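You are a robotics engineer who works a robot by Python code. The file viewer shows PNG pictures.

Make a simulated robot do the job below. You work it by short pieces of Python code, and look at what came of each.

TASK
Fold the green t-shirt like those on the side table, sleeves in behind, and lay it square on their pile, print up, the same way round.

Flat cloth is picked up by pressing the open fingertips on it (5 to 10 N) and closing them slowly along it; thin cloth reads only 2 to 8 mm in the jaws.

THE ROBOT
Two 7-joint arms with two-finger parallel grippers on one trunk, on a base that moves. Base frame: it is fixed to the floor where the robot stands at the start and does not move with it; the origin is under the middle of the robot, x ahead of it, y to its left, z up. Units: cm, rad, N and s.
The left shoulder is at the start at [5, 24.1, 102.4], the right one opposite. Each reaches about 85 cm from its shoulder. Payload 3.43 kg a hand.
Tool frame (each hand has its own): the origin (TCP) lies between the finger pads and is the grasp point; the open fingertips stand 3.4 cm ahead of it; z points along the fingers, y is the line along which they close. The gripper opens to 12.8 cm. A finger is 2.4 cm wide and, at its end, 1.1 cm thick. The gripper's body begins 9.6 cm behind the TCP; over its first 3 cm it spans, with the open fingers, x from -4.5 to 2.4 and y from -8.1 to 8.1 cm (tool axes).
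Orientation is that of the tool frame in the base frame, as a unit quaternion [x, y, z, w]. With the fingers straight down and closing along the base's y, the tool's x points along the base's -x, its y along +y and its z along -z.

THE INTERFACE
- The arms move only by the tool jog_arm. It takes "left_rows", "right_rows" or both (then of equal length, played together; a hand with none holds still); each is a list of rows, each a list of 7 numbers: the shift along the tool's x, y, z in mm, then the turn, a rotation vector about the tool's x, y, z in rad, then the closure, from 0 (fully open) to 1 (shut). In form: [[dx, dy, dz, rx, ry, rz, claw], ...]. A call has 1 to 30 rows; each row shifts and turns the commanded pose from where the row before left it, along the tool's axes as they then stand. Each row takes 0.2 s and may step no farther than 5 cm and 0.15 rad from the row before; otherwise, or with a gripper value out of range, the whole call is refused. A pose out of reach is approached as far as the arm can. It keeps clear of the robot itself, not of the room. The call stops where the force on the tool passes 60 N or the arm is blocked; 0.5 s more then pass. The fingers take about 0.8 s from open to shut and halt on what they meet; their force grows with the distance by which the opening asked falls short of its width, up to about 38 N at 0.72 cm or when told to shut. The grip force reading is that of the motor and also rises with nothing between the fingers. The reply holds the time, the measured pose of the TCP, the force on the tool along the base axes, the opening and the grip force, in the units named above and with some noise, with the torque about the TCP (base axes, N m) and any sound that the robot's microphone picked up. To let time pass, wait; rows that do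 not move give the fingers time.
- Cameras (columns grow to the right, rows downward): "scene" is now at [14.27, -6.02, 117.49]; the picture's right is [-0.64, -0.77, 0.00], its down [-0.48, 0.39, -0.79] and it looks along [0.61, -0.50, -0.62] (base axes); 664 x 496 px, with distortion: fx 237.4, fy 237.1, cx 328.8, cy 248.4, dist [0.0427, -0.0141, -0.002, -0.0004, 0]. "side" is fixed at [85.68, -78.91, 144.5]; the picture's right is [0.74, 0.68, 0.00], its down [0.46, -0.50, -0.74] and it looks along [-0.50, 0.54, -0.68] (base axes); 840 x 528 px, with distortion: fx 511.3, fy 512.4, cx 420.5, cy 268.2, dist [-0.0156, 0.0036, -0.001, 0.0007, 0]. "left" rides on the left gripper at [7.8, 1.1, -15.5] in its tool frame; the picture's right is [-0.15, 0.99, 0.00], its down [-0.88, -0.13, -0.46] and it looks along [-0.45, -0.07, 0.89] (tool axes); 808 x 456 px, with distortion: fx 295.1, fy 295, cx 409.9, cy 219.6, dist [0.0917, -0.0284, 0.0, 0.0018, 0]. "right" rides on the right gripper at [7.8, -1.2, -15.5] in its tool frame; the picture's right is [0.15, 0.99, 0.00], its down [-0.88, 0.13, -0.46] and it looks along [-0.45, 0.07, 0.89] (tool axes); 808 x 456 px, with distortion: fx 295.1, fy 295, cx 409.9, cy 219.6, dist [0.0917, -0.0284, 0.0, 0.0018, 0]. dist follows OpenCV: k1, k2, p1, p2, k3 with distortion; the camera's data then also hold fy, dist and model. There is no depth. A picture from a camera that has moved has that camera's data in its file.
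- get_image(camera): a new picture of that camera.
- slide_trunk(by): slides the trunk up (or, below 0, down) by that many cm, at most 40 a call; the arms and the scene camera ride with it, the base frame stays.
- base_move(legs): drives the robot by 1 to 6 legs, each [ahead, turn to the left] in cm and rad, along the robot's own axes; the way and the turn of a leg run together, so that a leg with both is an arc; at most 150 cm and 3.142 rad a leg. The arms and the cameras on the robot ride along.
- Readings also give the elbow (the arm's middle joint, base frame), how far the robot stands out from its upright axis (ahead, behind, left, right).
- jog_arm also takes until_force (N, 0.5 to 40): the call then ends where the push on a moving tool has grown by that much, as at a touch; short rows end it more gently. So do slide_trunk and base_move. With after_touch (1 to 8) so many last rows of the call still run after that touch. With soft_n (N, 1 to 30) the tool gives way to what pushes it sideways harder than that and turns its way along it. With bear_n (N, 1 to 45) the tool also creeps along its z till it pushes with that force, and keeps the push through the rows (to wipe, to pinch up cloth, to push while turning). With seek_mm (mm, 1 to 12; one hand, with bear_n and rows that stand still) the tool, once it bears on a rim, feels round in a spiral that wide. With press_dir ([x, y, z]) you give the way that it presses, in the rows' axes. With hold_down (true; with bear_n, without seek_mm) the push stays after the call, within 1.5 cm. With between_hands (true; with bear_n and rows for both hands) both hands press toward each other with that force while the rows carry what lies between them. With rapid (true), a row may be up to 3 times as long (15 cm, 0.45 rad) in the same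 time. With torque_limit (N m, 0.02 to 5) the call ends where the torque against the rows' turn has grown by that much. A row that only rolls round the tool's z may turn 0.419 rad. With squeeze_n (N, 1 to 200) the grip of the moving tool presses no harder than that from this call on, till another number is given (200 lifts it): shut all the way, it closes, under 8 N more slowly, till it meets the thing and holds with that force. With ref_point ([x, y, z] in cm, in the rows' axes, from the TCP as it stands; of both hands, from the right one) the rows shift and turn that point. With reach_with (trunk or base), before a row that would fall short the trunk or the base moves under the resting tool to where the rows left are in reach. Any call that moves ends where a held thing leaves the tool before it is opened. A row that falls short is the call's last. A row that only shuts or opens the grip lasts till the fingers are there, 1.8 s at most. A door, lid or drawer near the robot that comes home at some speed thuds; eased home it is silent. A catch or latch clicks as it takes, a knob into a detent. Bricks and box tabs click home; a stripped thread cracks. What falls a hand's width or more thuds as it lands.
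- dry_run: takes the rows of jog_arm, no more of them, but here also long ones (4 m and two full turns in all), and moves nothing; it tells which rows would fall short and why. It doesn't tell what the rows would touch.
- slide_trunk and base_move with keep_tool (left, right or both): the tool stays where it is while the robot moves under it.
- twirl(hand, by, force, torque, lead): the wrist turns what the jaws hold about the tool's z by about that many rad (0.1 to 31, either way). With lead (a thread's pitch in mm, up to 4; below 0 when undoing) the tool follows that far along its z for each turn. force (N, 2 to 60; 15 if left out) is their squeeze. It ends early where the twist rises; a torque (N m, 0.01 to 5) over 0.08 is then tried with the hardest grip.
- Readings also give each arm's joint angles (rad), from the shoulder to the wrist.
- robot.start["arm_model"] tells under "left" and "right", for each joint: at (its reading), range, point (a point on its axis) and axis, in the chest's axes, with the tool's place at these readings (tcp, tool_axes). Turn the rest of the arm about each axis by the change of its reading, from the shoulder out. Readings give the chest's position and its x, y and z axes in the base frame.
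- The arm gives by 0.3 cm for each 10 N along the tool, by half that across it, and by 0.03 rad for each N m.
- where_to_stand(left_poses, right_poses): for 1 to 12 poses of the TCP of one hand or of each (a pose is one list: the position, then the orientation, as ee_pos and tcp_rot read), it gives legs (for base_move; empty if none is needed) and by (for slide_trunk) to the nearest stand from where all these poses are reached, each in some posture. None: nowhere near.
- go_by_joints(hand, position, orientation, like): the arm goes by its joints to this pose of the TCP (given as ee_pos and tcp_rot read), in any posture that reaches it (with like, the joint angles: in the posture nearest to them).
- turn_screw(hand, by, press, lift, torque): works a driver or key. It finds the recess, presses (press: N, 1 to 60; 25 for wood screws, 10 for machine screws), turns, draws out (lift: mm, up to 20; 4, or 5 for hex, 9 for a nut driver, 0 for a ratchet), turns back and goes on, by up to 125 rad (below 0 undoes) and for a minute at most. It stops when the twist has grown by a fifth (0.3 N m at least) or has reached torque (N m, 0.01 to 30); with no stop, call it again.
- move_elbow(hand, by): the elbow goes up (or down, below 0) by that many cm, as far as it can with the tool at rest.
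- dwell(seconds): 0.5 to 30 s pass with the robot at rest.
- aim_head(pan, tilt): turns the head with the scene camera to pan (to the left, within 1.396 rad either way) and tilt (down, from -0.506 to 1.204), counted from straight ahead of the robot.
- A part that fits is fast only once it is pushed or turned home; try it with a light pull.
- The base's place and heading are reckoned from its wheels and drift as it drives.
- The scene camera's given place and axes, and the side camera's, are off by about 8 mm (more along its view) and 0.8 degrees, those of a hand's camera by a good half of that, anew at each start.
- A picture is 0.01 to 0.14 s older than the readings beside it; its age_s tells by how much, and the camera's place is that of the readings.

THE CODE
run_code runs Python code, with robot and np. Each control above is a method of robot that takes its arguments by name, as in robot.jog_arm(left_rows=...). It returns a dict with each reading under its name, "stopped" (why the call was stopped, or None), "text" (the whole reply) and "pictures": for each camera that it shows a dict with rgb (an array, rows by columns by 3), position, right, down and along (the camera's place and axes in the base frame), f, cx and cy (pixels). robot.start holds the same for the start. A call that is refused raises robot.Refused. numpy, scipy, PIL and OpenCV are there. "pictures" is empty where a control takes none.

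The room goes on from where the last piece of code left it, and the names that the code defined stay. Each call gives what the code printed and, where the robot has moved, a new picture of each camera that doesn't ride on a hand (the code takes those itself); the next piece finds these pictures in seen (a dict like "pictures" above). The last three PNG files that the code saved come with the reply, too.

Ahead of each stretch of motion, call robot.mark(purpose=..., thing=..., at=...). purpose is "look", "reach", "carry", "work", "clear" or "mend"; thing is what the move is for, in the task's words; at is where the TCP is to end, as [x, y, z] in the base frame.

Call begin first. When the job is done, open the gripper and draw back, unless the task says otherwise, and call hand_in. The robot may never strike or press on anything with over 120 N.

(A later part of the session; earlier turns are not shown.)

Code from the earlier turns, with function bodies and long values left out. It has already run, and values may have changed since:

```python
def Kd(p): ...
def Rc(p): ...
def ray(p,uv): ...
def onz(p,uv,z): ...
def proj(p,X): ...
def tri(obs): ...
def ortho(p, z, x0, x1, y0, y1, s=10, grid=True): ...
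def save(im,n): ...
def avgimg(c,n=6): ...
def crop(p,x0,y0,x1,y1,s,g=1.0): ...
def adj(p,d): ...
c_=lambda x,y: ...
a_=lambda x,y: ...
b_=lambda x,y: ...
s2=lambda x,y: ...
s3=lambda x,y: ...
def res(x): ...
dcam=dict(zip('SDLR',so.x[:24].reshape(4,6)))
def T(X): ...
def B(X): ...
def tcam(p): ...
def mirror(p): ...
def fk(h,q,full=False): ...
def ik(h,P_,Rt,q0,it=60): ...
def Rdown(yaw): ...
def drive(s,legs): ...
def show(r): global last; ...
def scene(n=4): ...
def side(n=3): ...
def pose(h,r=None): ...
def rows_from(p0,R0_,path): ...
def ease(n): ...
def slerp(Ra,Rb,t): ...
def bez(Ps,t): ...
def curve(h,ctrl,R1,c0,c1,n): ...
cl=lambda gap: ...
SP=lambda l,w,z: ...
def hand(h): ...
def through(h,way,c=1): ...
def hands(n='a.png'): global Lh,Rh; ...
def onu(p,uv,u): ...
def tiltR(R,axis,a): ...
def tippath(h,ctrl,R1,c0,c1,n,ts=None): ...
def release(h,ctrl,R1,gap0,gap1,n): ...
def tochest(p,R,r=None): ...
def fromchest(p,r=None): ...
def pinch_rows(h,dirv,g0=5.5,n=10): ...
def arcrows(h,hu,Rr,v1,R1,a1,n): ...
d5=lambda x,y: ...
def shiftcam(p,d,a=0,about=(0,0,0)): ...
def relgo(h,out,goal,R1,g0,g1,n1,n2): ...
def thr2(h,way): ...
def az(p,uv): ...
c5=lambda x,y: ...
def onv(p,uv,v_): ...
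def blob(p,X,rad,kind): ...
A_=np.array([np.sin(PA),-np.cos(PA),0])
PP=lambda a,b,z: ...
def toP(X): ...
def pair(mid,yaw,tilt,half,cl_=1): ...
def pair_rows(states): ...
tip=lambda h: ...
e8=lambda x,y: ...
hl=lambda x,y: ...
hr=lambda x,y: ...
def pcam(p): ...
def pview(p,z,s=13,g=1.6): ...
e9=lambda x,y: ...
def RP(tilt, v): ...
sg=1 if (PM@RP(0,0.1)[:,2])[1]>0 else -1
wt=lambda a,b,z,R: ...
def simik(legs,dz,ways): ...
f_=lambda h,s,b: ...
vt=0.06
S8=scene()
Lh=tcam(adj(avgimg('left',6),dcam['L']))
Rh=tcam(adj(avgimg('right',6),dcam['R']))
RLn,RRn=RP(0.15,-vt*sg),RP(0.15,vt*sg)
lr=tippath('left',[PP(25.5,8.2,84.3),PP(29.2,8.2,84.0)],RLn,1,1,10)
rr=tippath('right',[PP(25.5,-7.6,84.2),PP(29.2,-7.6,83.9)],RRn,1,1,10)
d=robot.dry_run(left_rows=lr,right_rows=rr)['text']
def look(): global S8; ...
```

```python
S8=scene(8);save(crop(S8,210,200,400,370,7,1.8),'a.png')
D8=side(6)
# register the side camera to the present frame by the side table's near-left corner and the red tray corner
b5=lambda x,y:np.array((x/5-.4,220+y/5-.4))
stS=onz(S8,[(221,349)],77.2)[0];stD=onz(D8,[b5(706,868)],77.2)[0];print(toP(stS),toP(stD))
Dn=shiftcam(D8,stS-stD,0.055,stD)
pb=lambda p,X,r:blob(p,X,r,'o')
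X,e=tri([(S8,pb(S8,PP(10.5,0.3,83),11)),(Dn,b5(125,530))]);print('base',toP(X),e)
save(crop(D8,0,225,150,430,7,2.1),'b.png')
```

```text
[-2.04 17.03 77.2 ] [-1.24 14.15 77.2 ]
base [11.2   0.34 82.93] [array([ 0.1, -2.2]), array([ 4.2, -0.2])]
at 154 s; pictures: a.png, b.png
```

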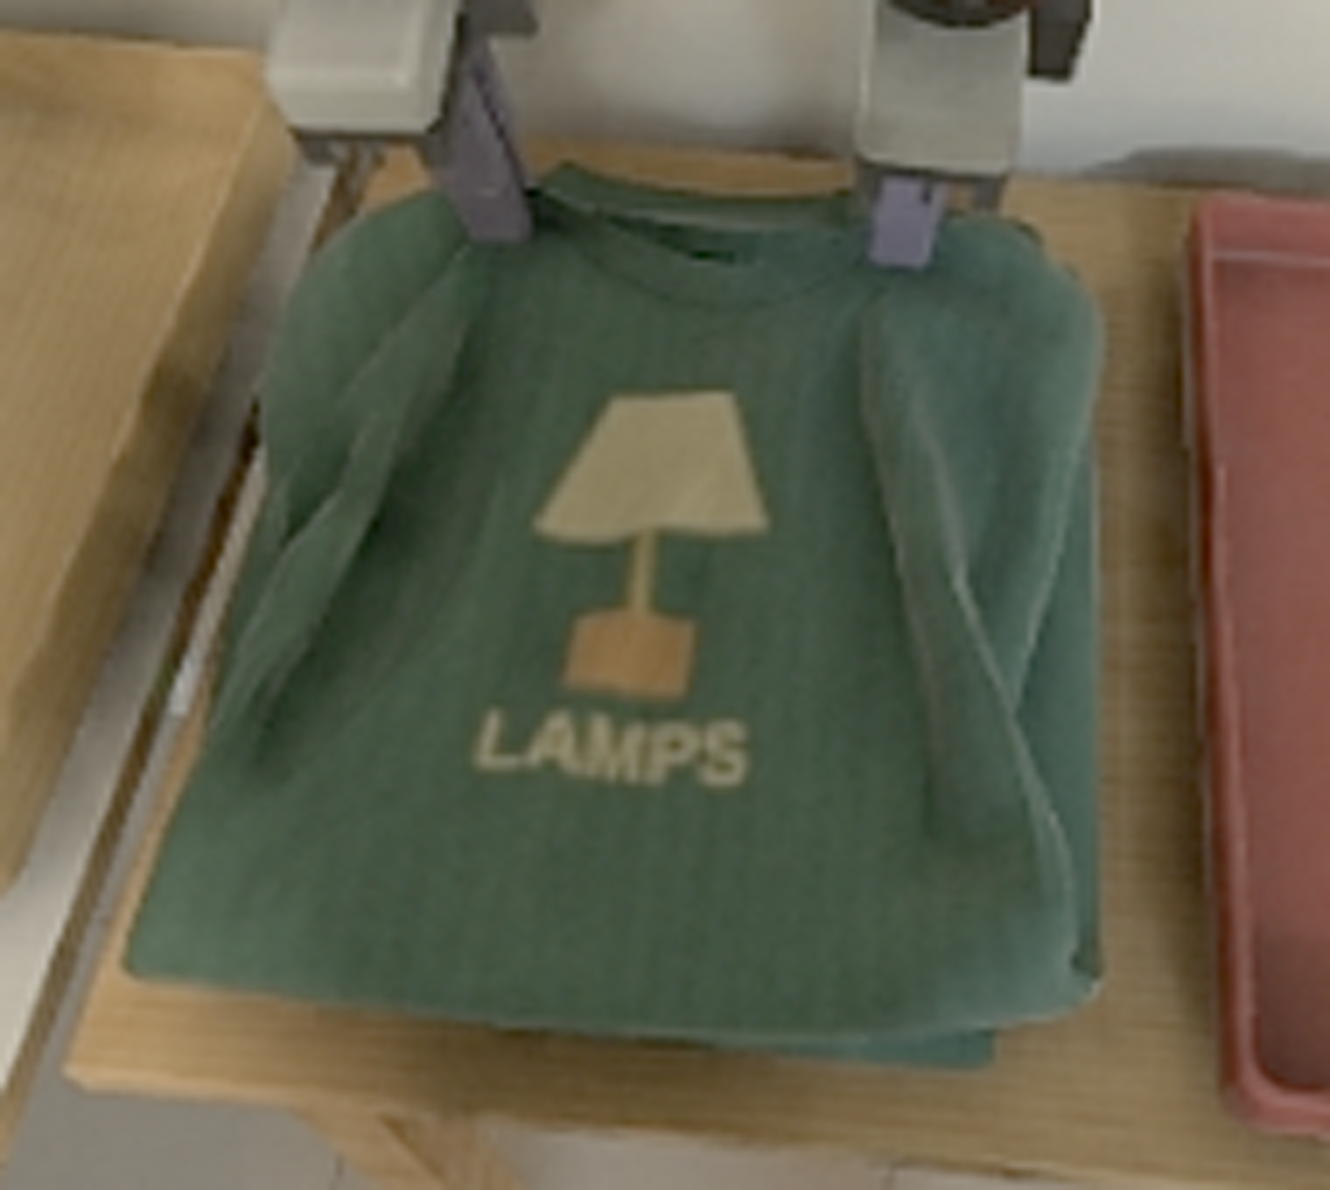

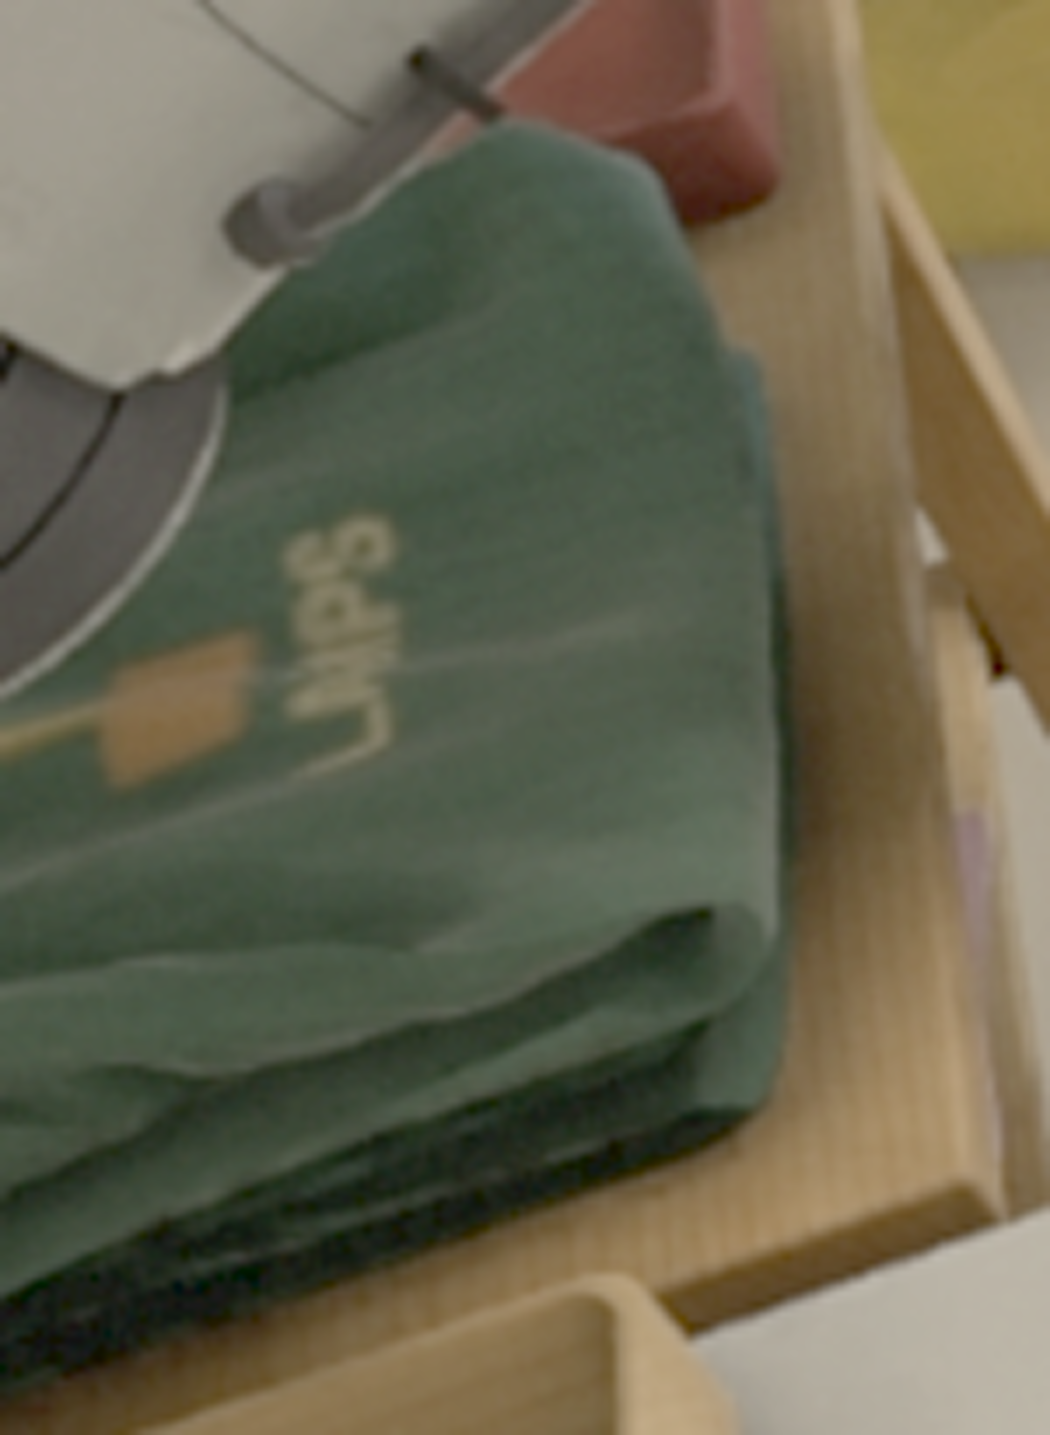

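```python
def rel2(h,b,R):
    p0,R0_=pose(h);path=[]
    for a,z,g in [(28.8,83.7,0),(28.3,83.4,0),(28.2,83.4,0),(28.2,83.4,3.4),(28.6,84.2,3.6),(29.3,85.6,4),(29.8,87.5,4.6),(29.8,89.6,5.2),(29.3,91.5,5.8),(28.6,92.6,6.4)]:
        path.append((PP(a,b,z)-3.4*R[:,2],R,cl(g)))
    return rows_from(p0,R0_,path)
lr,rr=rel2('left',8.2,RLn),rel2('right',-7.6,RRn)
d=robot.dry_run(left_rows=lr,right_rows=rr)['text'];print(d)
if d.startswith('every'):
    robot.mark(purpose='clear',thing='green t-shirt',at=B(PP(28.1,8.4,96)).tolist())
    show(robot.jog_arm(left_rows=lr,right_rows=rr));look()
```

```text
every row is in reach
t 156.8 stopped None base [ 23.59 -37.13] -1.428 chest z 123.06
  left [ 45.41 -92.4   95.95] F [-0.81 -0.41 -0.8 ] gap 6.37 grip 0.0 q [ 1.32  0.45 -1.3   1.34 -1.89  1.52  2.33]
  right [ 29.12 -93.6   96.  ] F [ 3.27 -0.17 -1.1 ] gap 6.35 grip 0.1 q [ 1.6   0.2  -1.75  1.23 -1.6   1.3  -0.45]
[28.61  8.3  92.6 ] [28.63 -7.63 92.65]
at 157 s; pictures: scene, side, a.png, b.png, c.png
```

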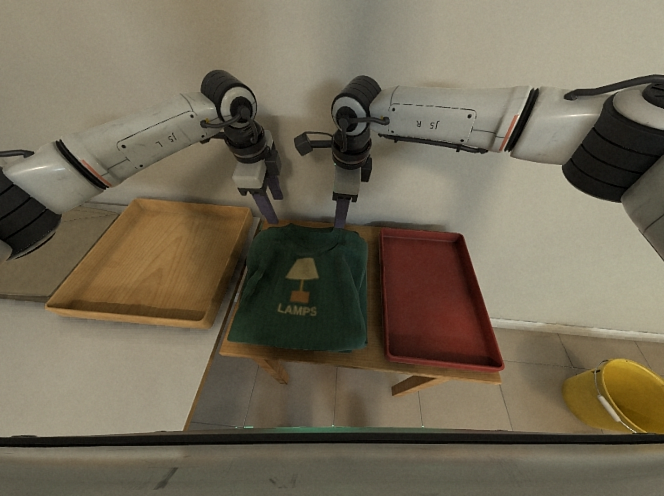

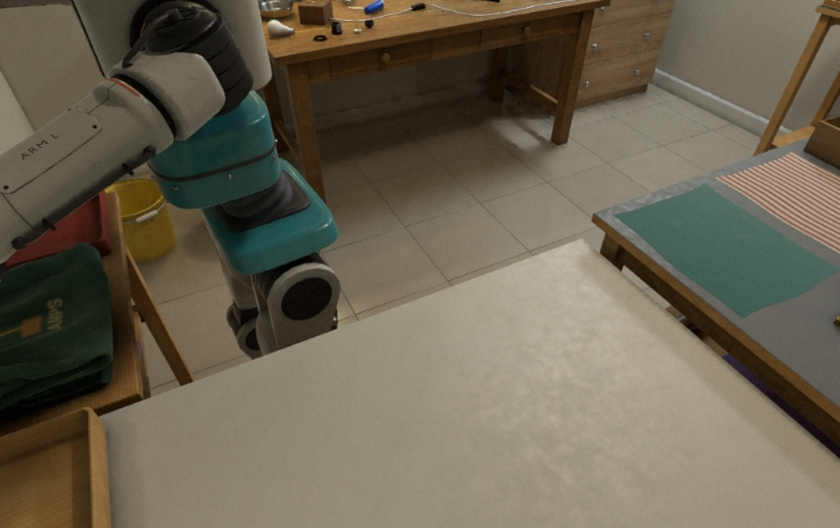

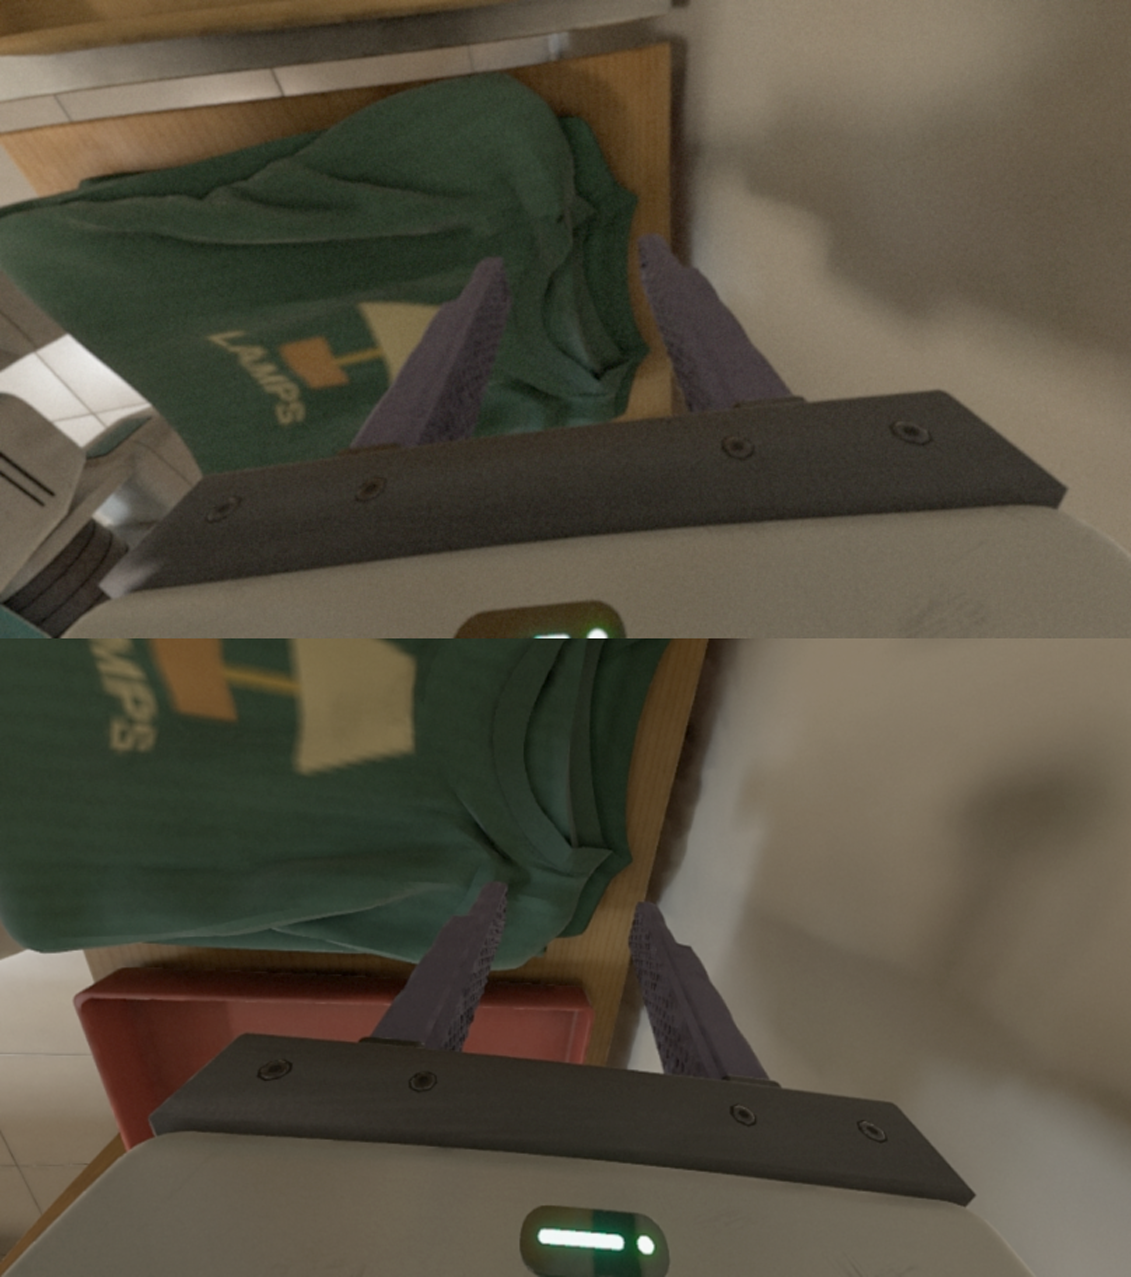

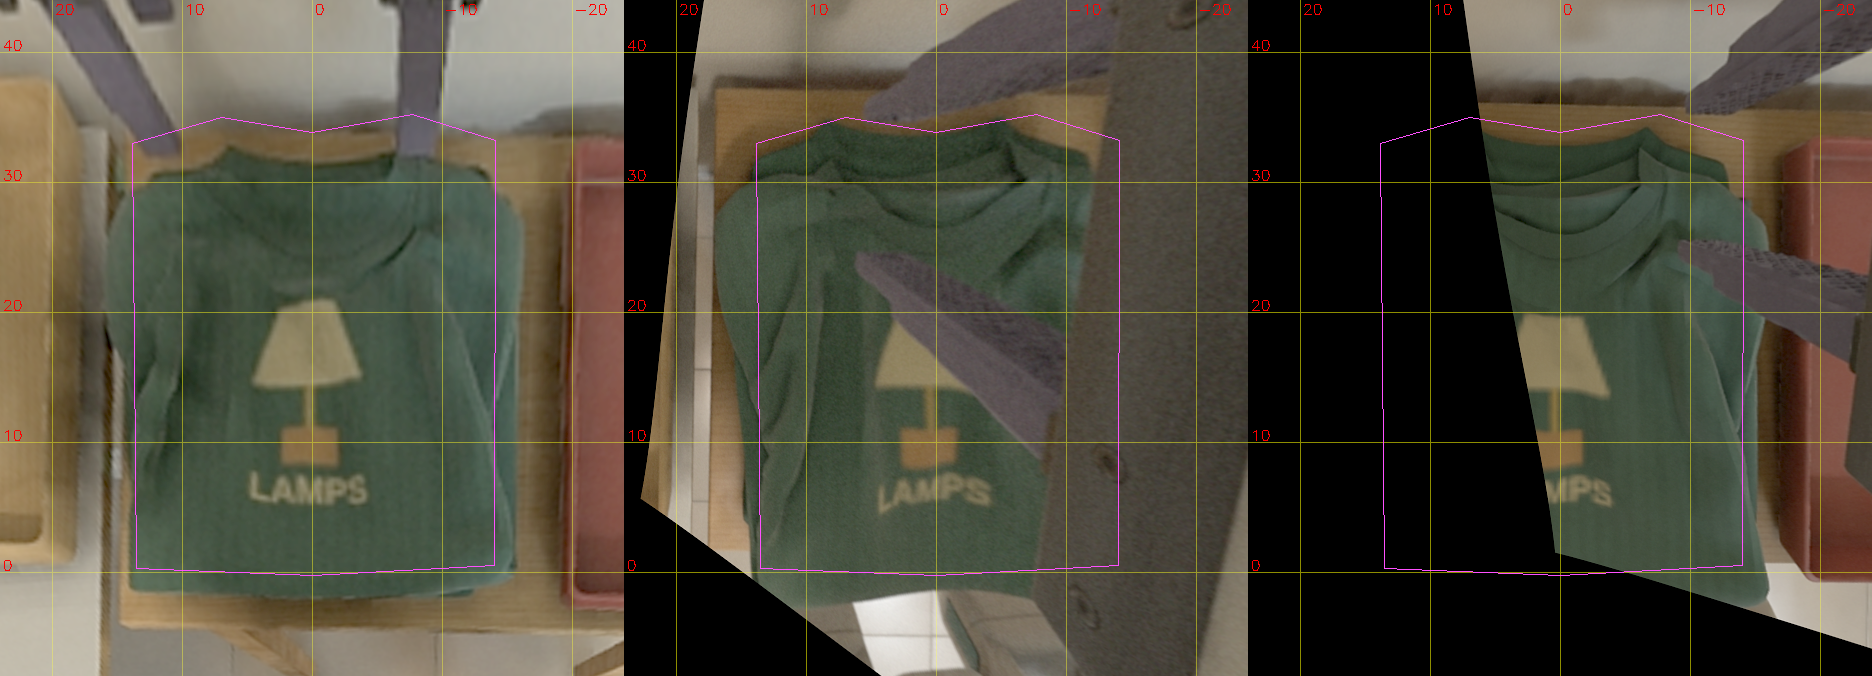

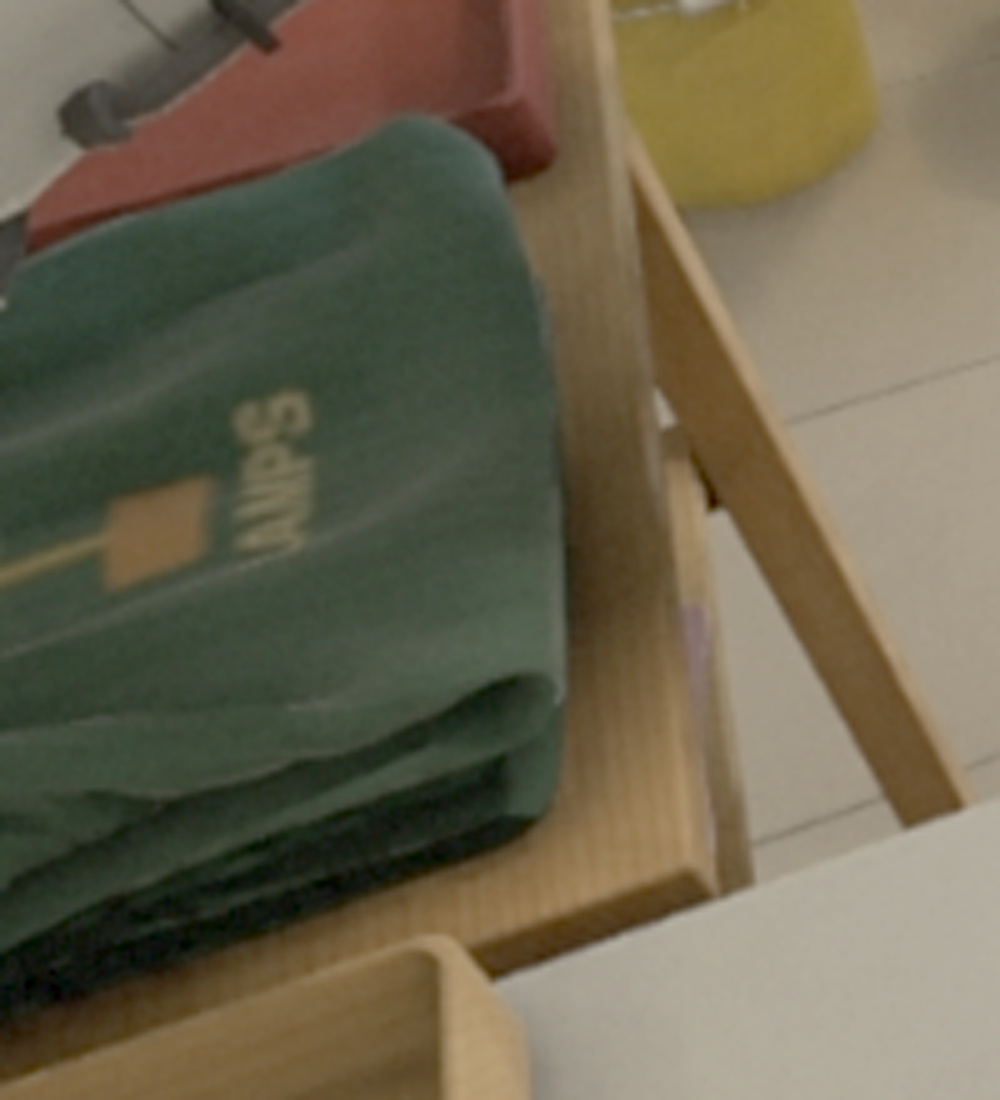

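```python
vt=0.13;RLn,RRn=RP(0.08,-vt*sg),RP(0.08,vt*sg);c6=cl(6.4)
lr=tippath('left',[PP(10,7,95),PP(0.1,6.2,95),PP(0.1,6.2,85.5)],RLn,c6,c6,14);rr=tippath('right',[PP(10,-7.8,95),PP(0.1,-7.8,95),PP(0.1,-7.8,85.5)],RRn,c6,c6,14)
d=robot.dry_run(left_rows=lr,right_rows=rr)['text'];print(d)
ways=[(0.1,92,0.08),(0.1,82.5,0.08),(3,82.5,0.08),(15,100,0.3),(28,116,0.5),(35,116,0.55),(35,110,0.55),(12,91,0.45),(3,83,0.3)]
f_=lambda h,s,b:through(h,[(PP(a,b,z)-3.4*RP(tl,vt*s*sg)[:,2],RP(tl,vt*s*sg)) for a,z,tl in ways])
d2=robot.dry_run(left_rows=f_('left',-1,6.2),right_rows=f_('right',1,-7.8))['text'];print(d2)
if d.startswith('every') and d2.startswith('every'):
    robot.mark(purpose='mend',thing='green t-shirt, fold edge',at=B(PP(0,6.6,86)).tolist())
    show(robot.jog_arm(left_rows=lr,right_rows=rr));look()
```

```text
every row is in reach
every row is in reach
t 160.1 stopped None base [ 23.59 -37.13] -1.428 chest z 122.95
  left [ 41.46 -64.31  88.97] F [ 0.19 -0.78  0.3 ] gap 6.37 grip 0.1 q [ 0.98  0.86 -1.41  2.38 -2.1   1.5   2.98]
  right [ 26.69 -65.45  88.93] F [ 1.86 -1.55 -1.3 ] gap 6.35 grip 0.0 q [ 1.52  0.3  -1.92  2.2  -1.96  1.23  0.48]
[ 0.05  6.16 85.61] [ 0.11 -7.81 85.57]
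at 160 s; pictures: scene, side, a.png, b.png, c.png
```

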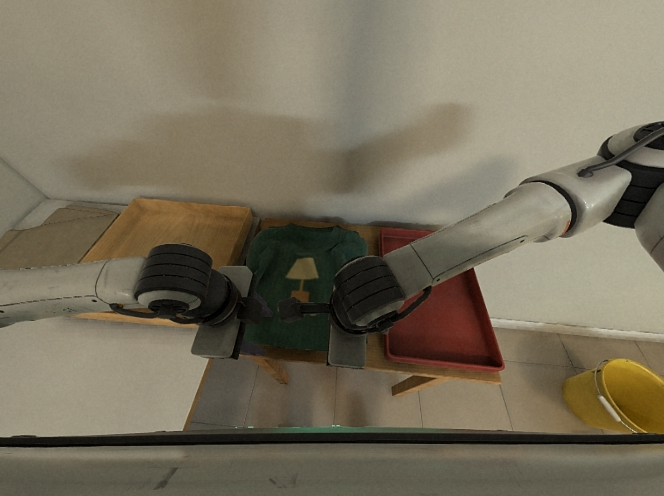

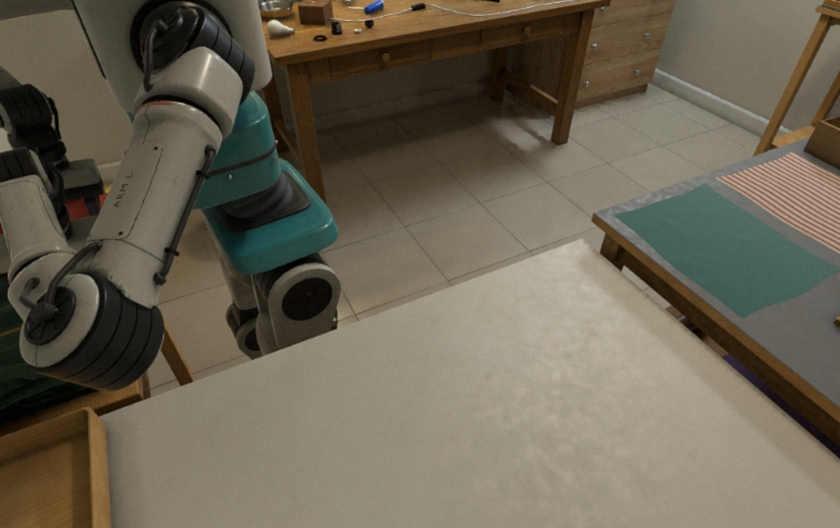

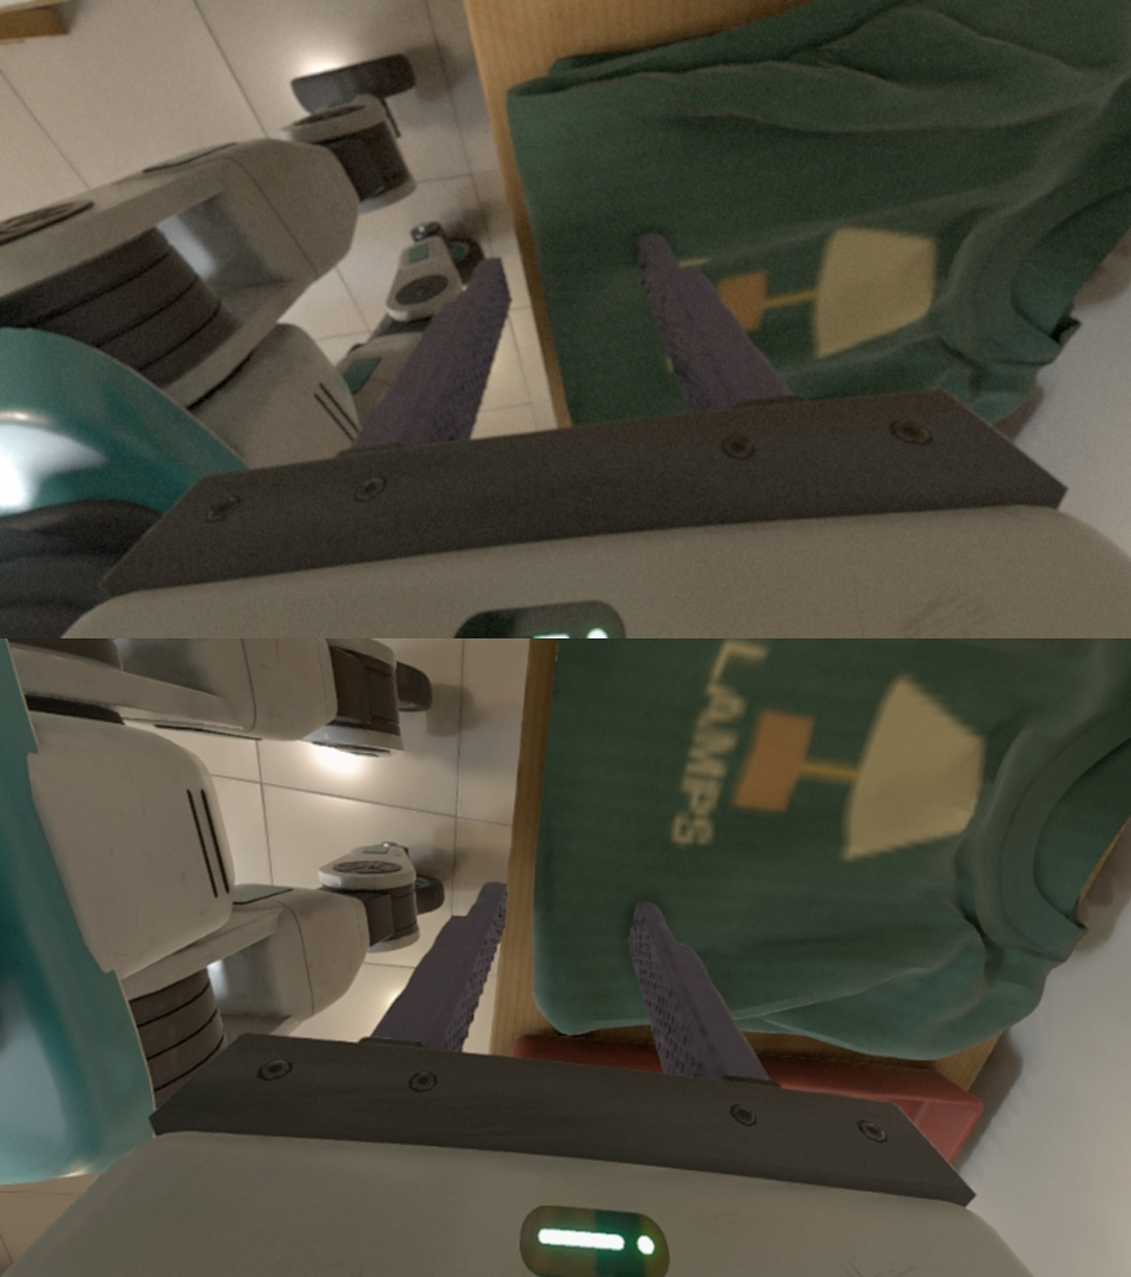

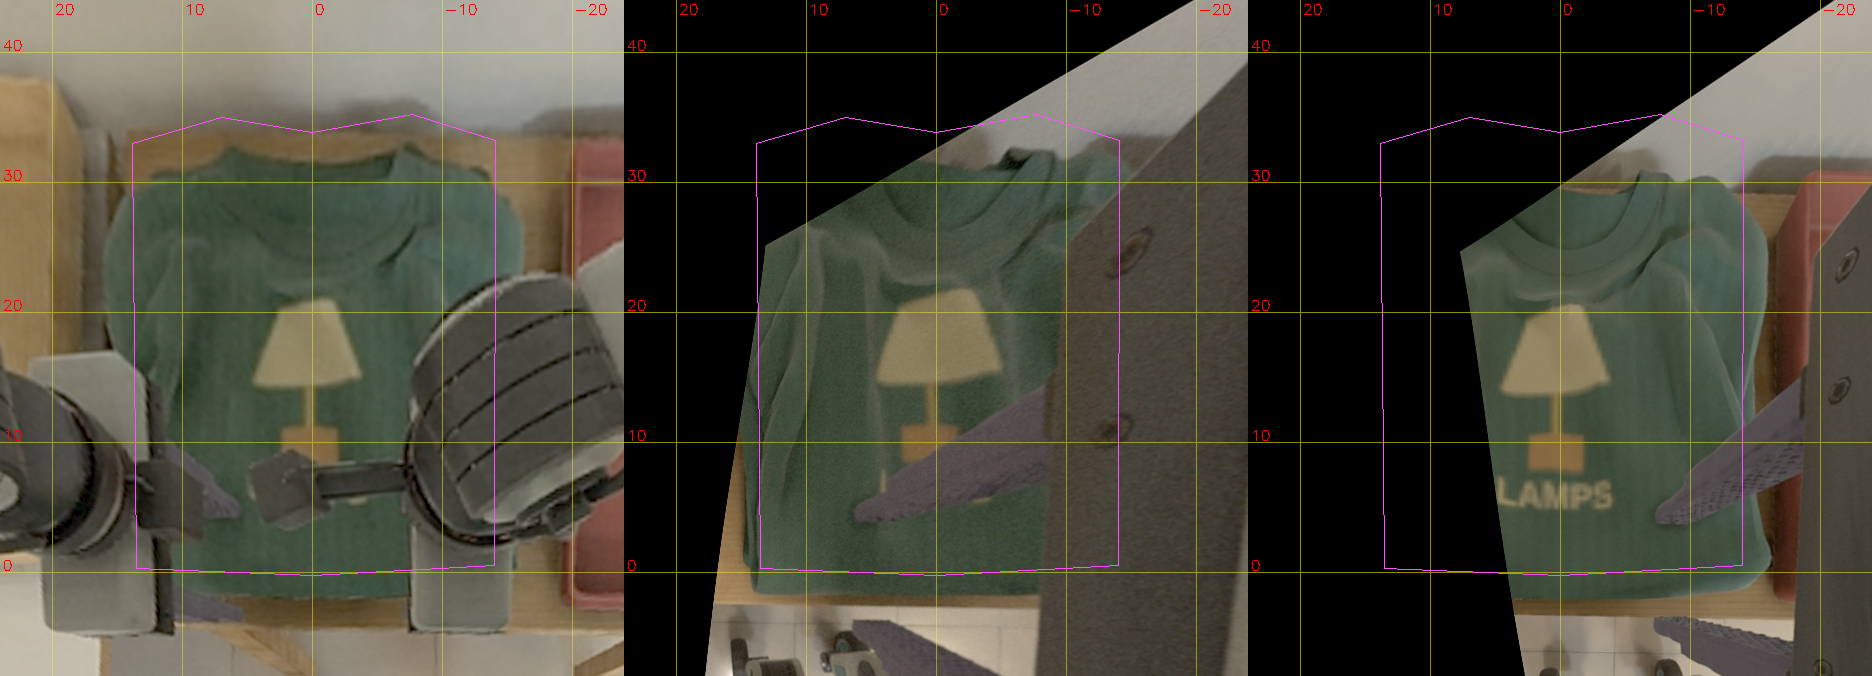

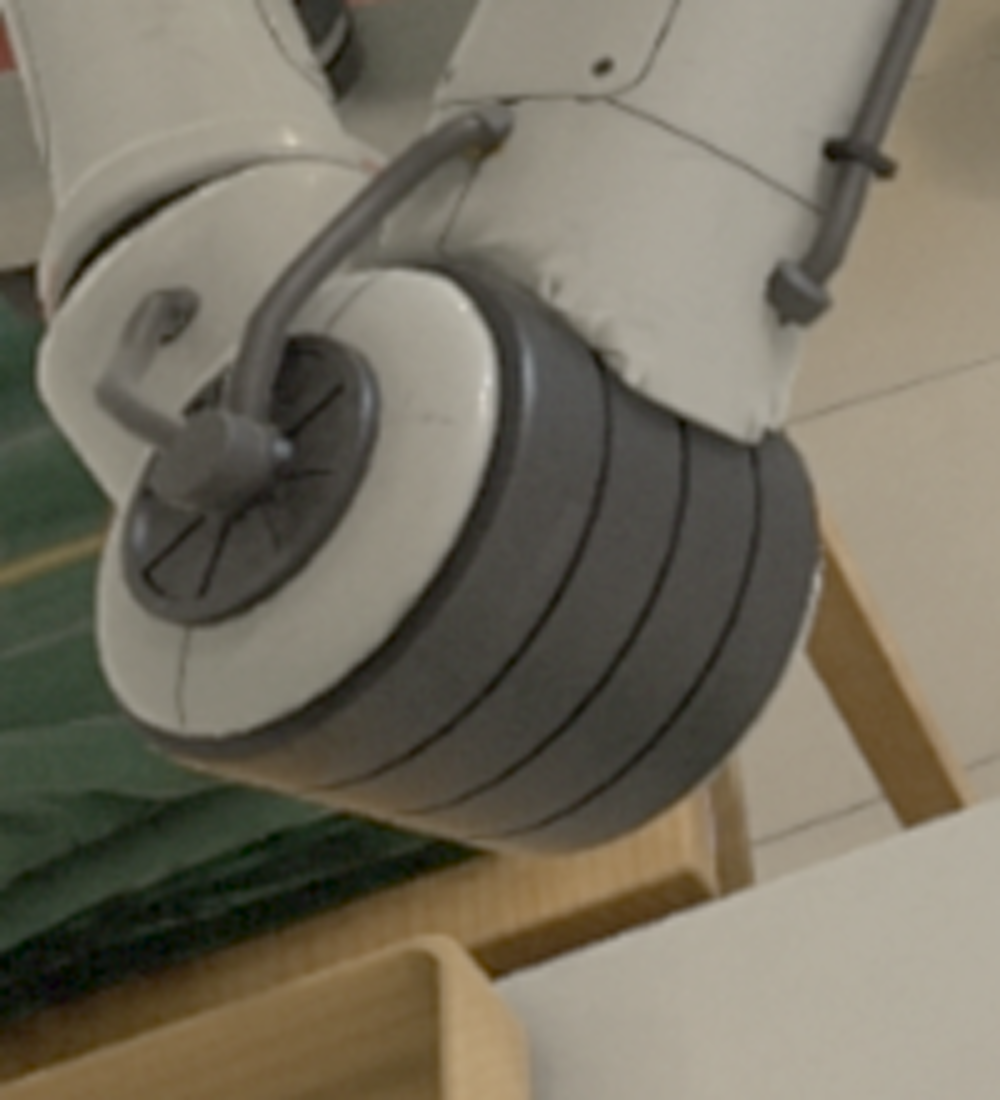

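```python
lr=tippath('left',[PP(-0.1,6.2,83.3)],RLn,c6,c6,3);rr=tippath('right',[PP(-0.2,-7.8,83.3)],RRn,c6,c6,3)
show(robot.jog_arm(left_rows=lr,right_rows=rr))
rows=[[0,0,0,0,0,0,c6]]*8
show(robot.jog_arm(left_rows=rows,right_rows=rows,bear_n=6));print(toP(tip('left')),toP(tip('right')));hands('b.png')
for h in ('left','right'):
    p,R=pose(h);y=R[:,1]*np.sign(R[:,1]@A_);print(h,'near tip',toP(tip(h)-3.2*y),'far tip',toP(tip(h)+3.2*y))
```

```text
t 161.3 stopped None base [ 23.59 -37.13] -1.428 chest z 123.02
  left [ 41.52 -64.14  86.68] F [ 0.76 -0.89  2.  ] gap 6.37 grip 0.0 q [ 0.95  0.86 -1.46  2.35 -2.17  1.45  2.97]
  right [ 26.61 -65.06  86.69] F [ 2.91 -0.08 -0.6 ] gap 6.35 grip 0.1 q [ 1.46  0.3  -1.97  2.19 -2.06  1.21  0.51]
t 163.2 stopped None base [ 23.58 -37.12] -1.428 chest z 123.03
  left [ 41.46 -64.19  86.21] F [-0.41 -0.05  1.9 ] gap 6.37 grip 0.0 q [ 0.94  0.86 -1.47  2.34 -2.18  1.44  2.96]
  right [ 26.74 -65.12  85.92] F [ 0.96 -0.28  5.4 ] gap 6.35 grip 0.0 q [ 1.45  0.29 -1.98  2.17 -2.08  1.2   0.51]
[-0.06  6.17 82.85] [-0.18 -7.7  82.56]
left near tip [-3.25  6.13 82.6 ] far tip [ 3.13  6.21 83.1 ]
right near tip [-3.37 -7.68 82.29] far tip [ 3.01 -7.72 82.84]
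at 163 s; pictures: scene, side, b.png
```

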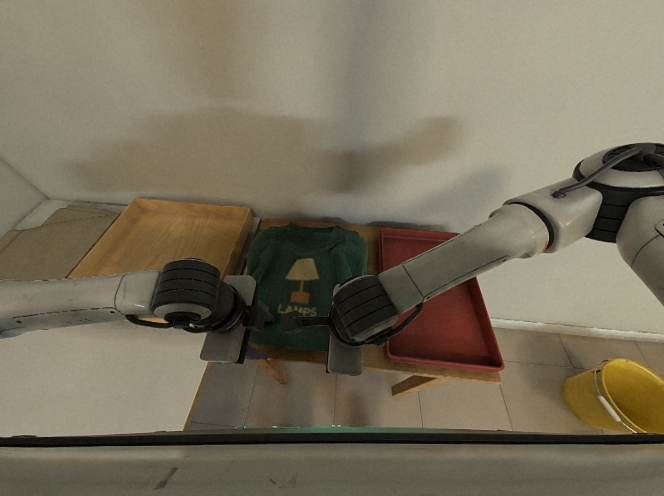

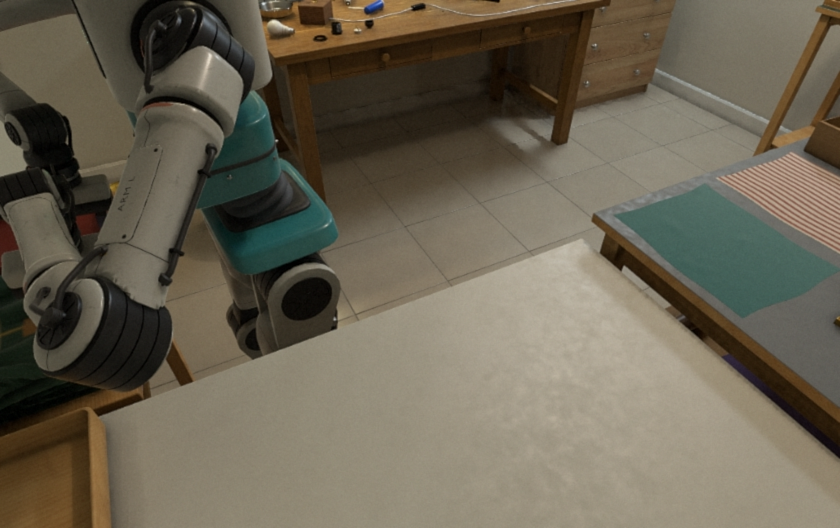

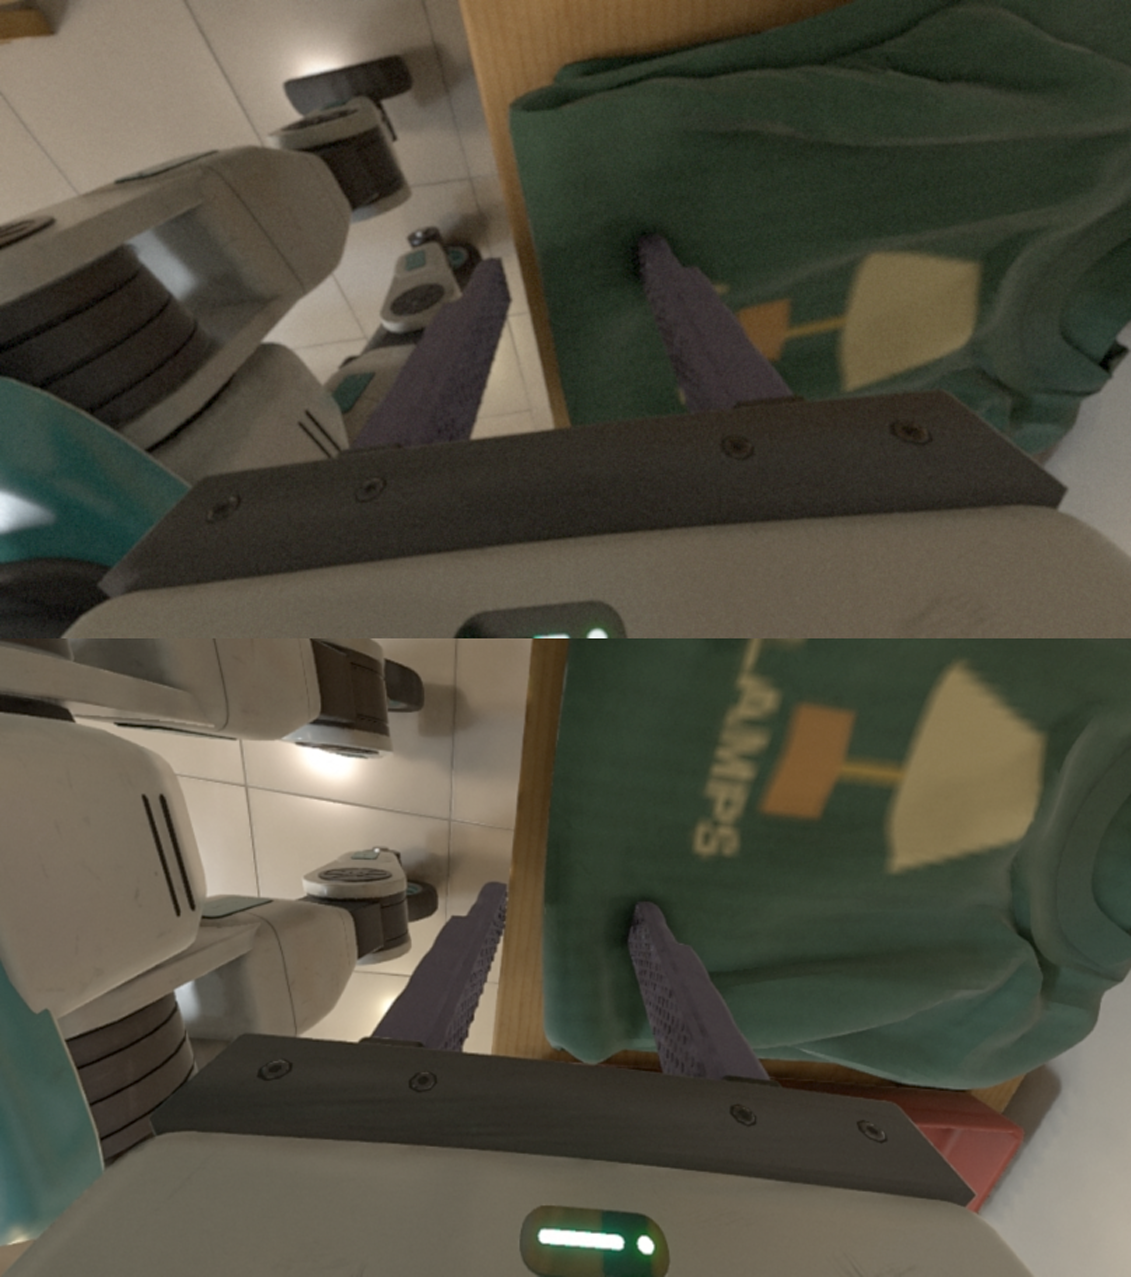

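```python
pre=[[0,0,0,0,0,0,c6]]*3
show(robot.jog_arm(left_rows=pre+pinch_rows('left',A_,6.4,11),right_rows=pre+pinch_rows('right',A_,6.4,11),bear_n=6));print(toP(tip('left')),toP(tip('right')));hands('b.png')
```

```text
t 167.2 stopped None base [ 23.58 -37.12] -1.428 chest z 123.02
  left [ 41.56 -66.8   86.25] F [-1.46  2.76  5.7 ] gap 0.78 grip 35.1 q [ 0.96  0.83 -1.44  2.25 -2.12  1.42  2.89]
  right [ 26.93 -67.75  86.22] F [1.63 3.92 4.7 ] gap 0.78 grip 30.7 q [ 1.47  0.32 -1.96  2.1  -2.01  1.17  0.4 ]
[ 2.53  6.07 82.89] [ 2.43 -7.71 82.86]
at 167 s; pictures: scene, side, b.png
```

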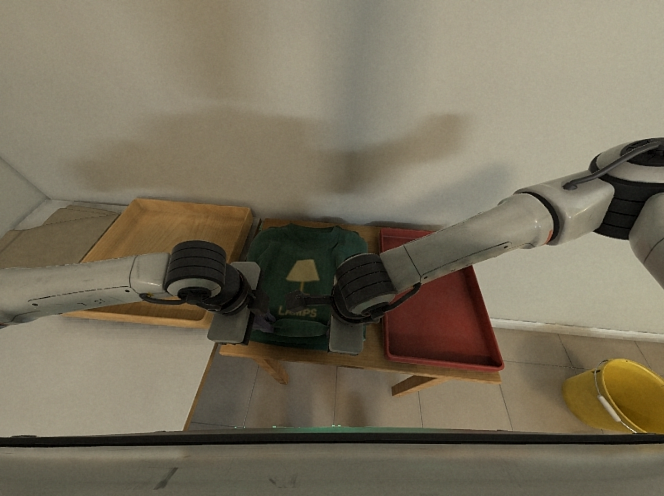

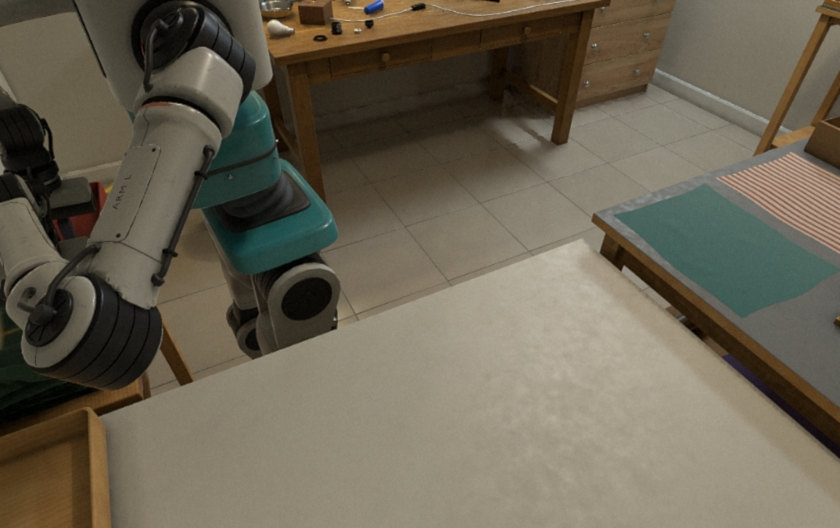

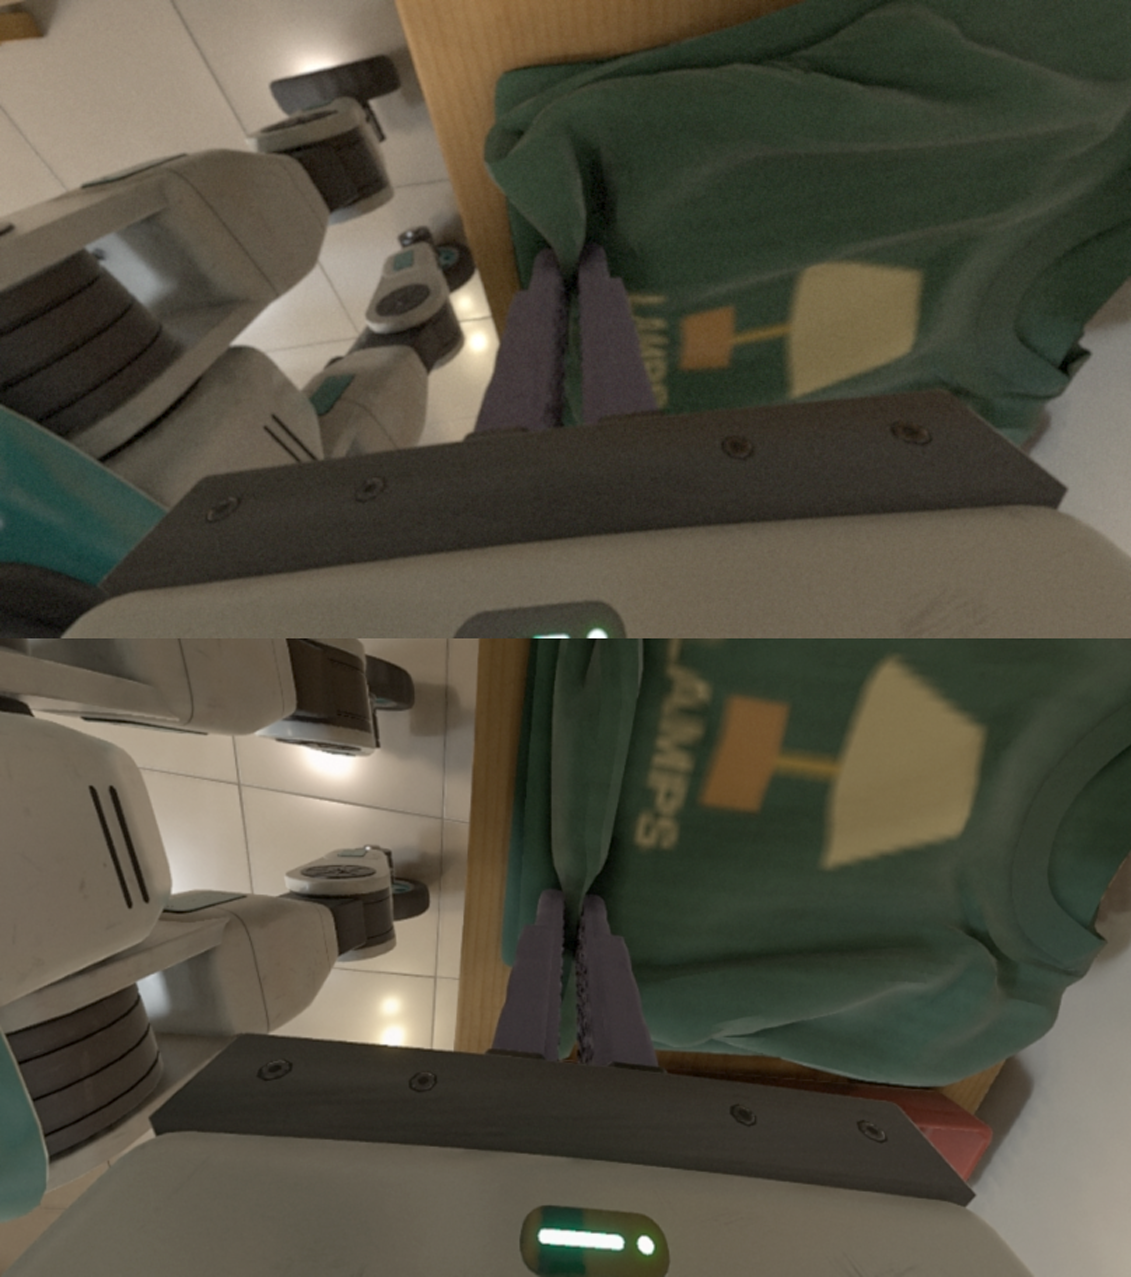

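```python
def vpair(states):
    Lp_,Rp_=[],[]
    for a,z,tl,bl,br,v,c_ in states:
        for lst,b,s in ((Lp_,bl,-1),(Rp_,br,1)):
            R=RP(tl,v*s*sg);lst.append((PP(a,b,z)-3.4*R[:,2],R,c_))
    return rows_from(*pose('left'),Lp_),rows_from(*pose('right'),Rp_)
st=[]
for t in ease(28):
    a,z=bez([[2.5,83.2],[4,88],[22,104],[28,116.5]],t);k=min(1,2*t)
    st.append((a,z,0.08+0.3*t,6.1+0.75*k,-7.7+0.65*k,vt,1))
lr,rr=vpair(st)
d=robot.dry_run(left_rows=lr,right_rows=rr)['text'];print(d)
if d.startswith('every'):
    robot.mark(purpose='mend',thing='green t-shirt, hang it smooth',at=B(PP(26.7,7.3,119.6)).tolist())
    show(robot.jog_arm(left_rows=lr,right_rows=rr));hands();print(toP(tip('left')),toP(tip('right')))
    S8=scene();save(crop(S8,190,40,450,380,4,1.6),'b.png')
```

```text
every row is in reach
t 173.2 stopped None base [ 23.58 -37.12] -1.428 chest z 123.11
  left [ 44.07 -91.26 119.54] F [-2.25 -0.84 -1.8 ] gap 0.73 grip 32.7 q [ 1.65  0.48 -1.09  1.5  -1.78  1.76  2.48]
  right [ 29.19 -92.23 119.57] F [ 5.98 -0.86 -1.4 ] gap 0.73 grip 29.4 q [ 1.99  0.29 -1.57  1.42 -1.51  1.49 -0.33]
[ 28.12   6.87 116.41] [ 28.02  -7.22 116.45]
at 174 s; pictures: scene, side, a.png, b.png
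```

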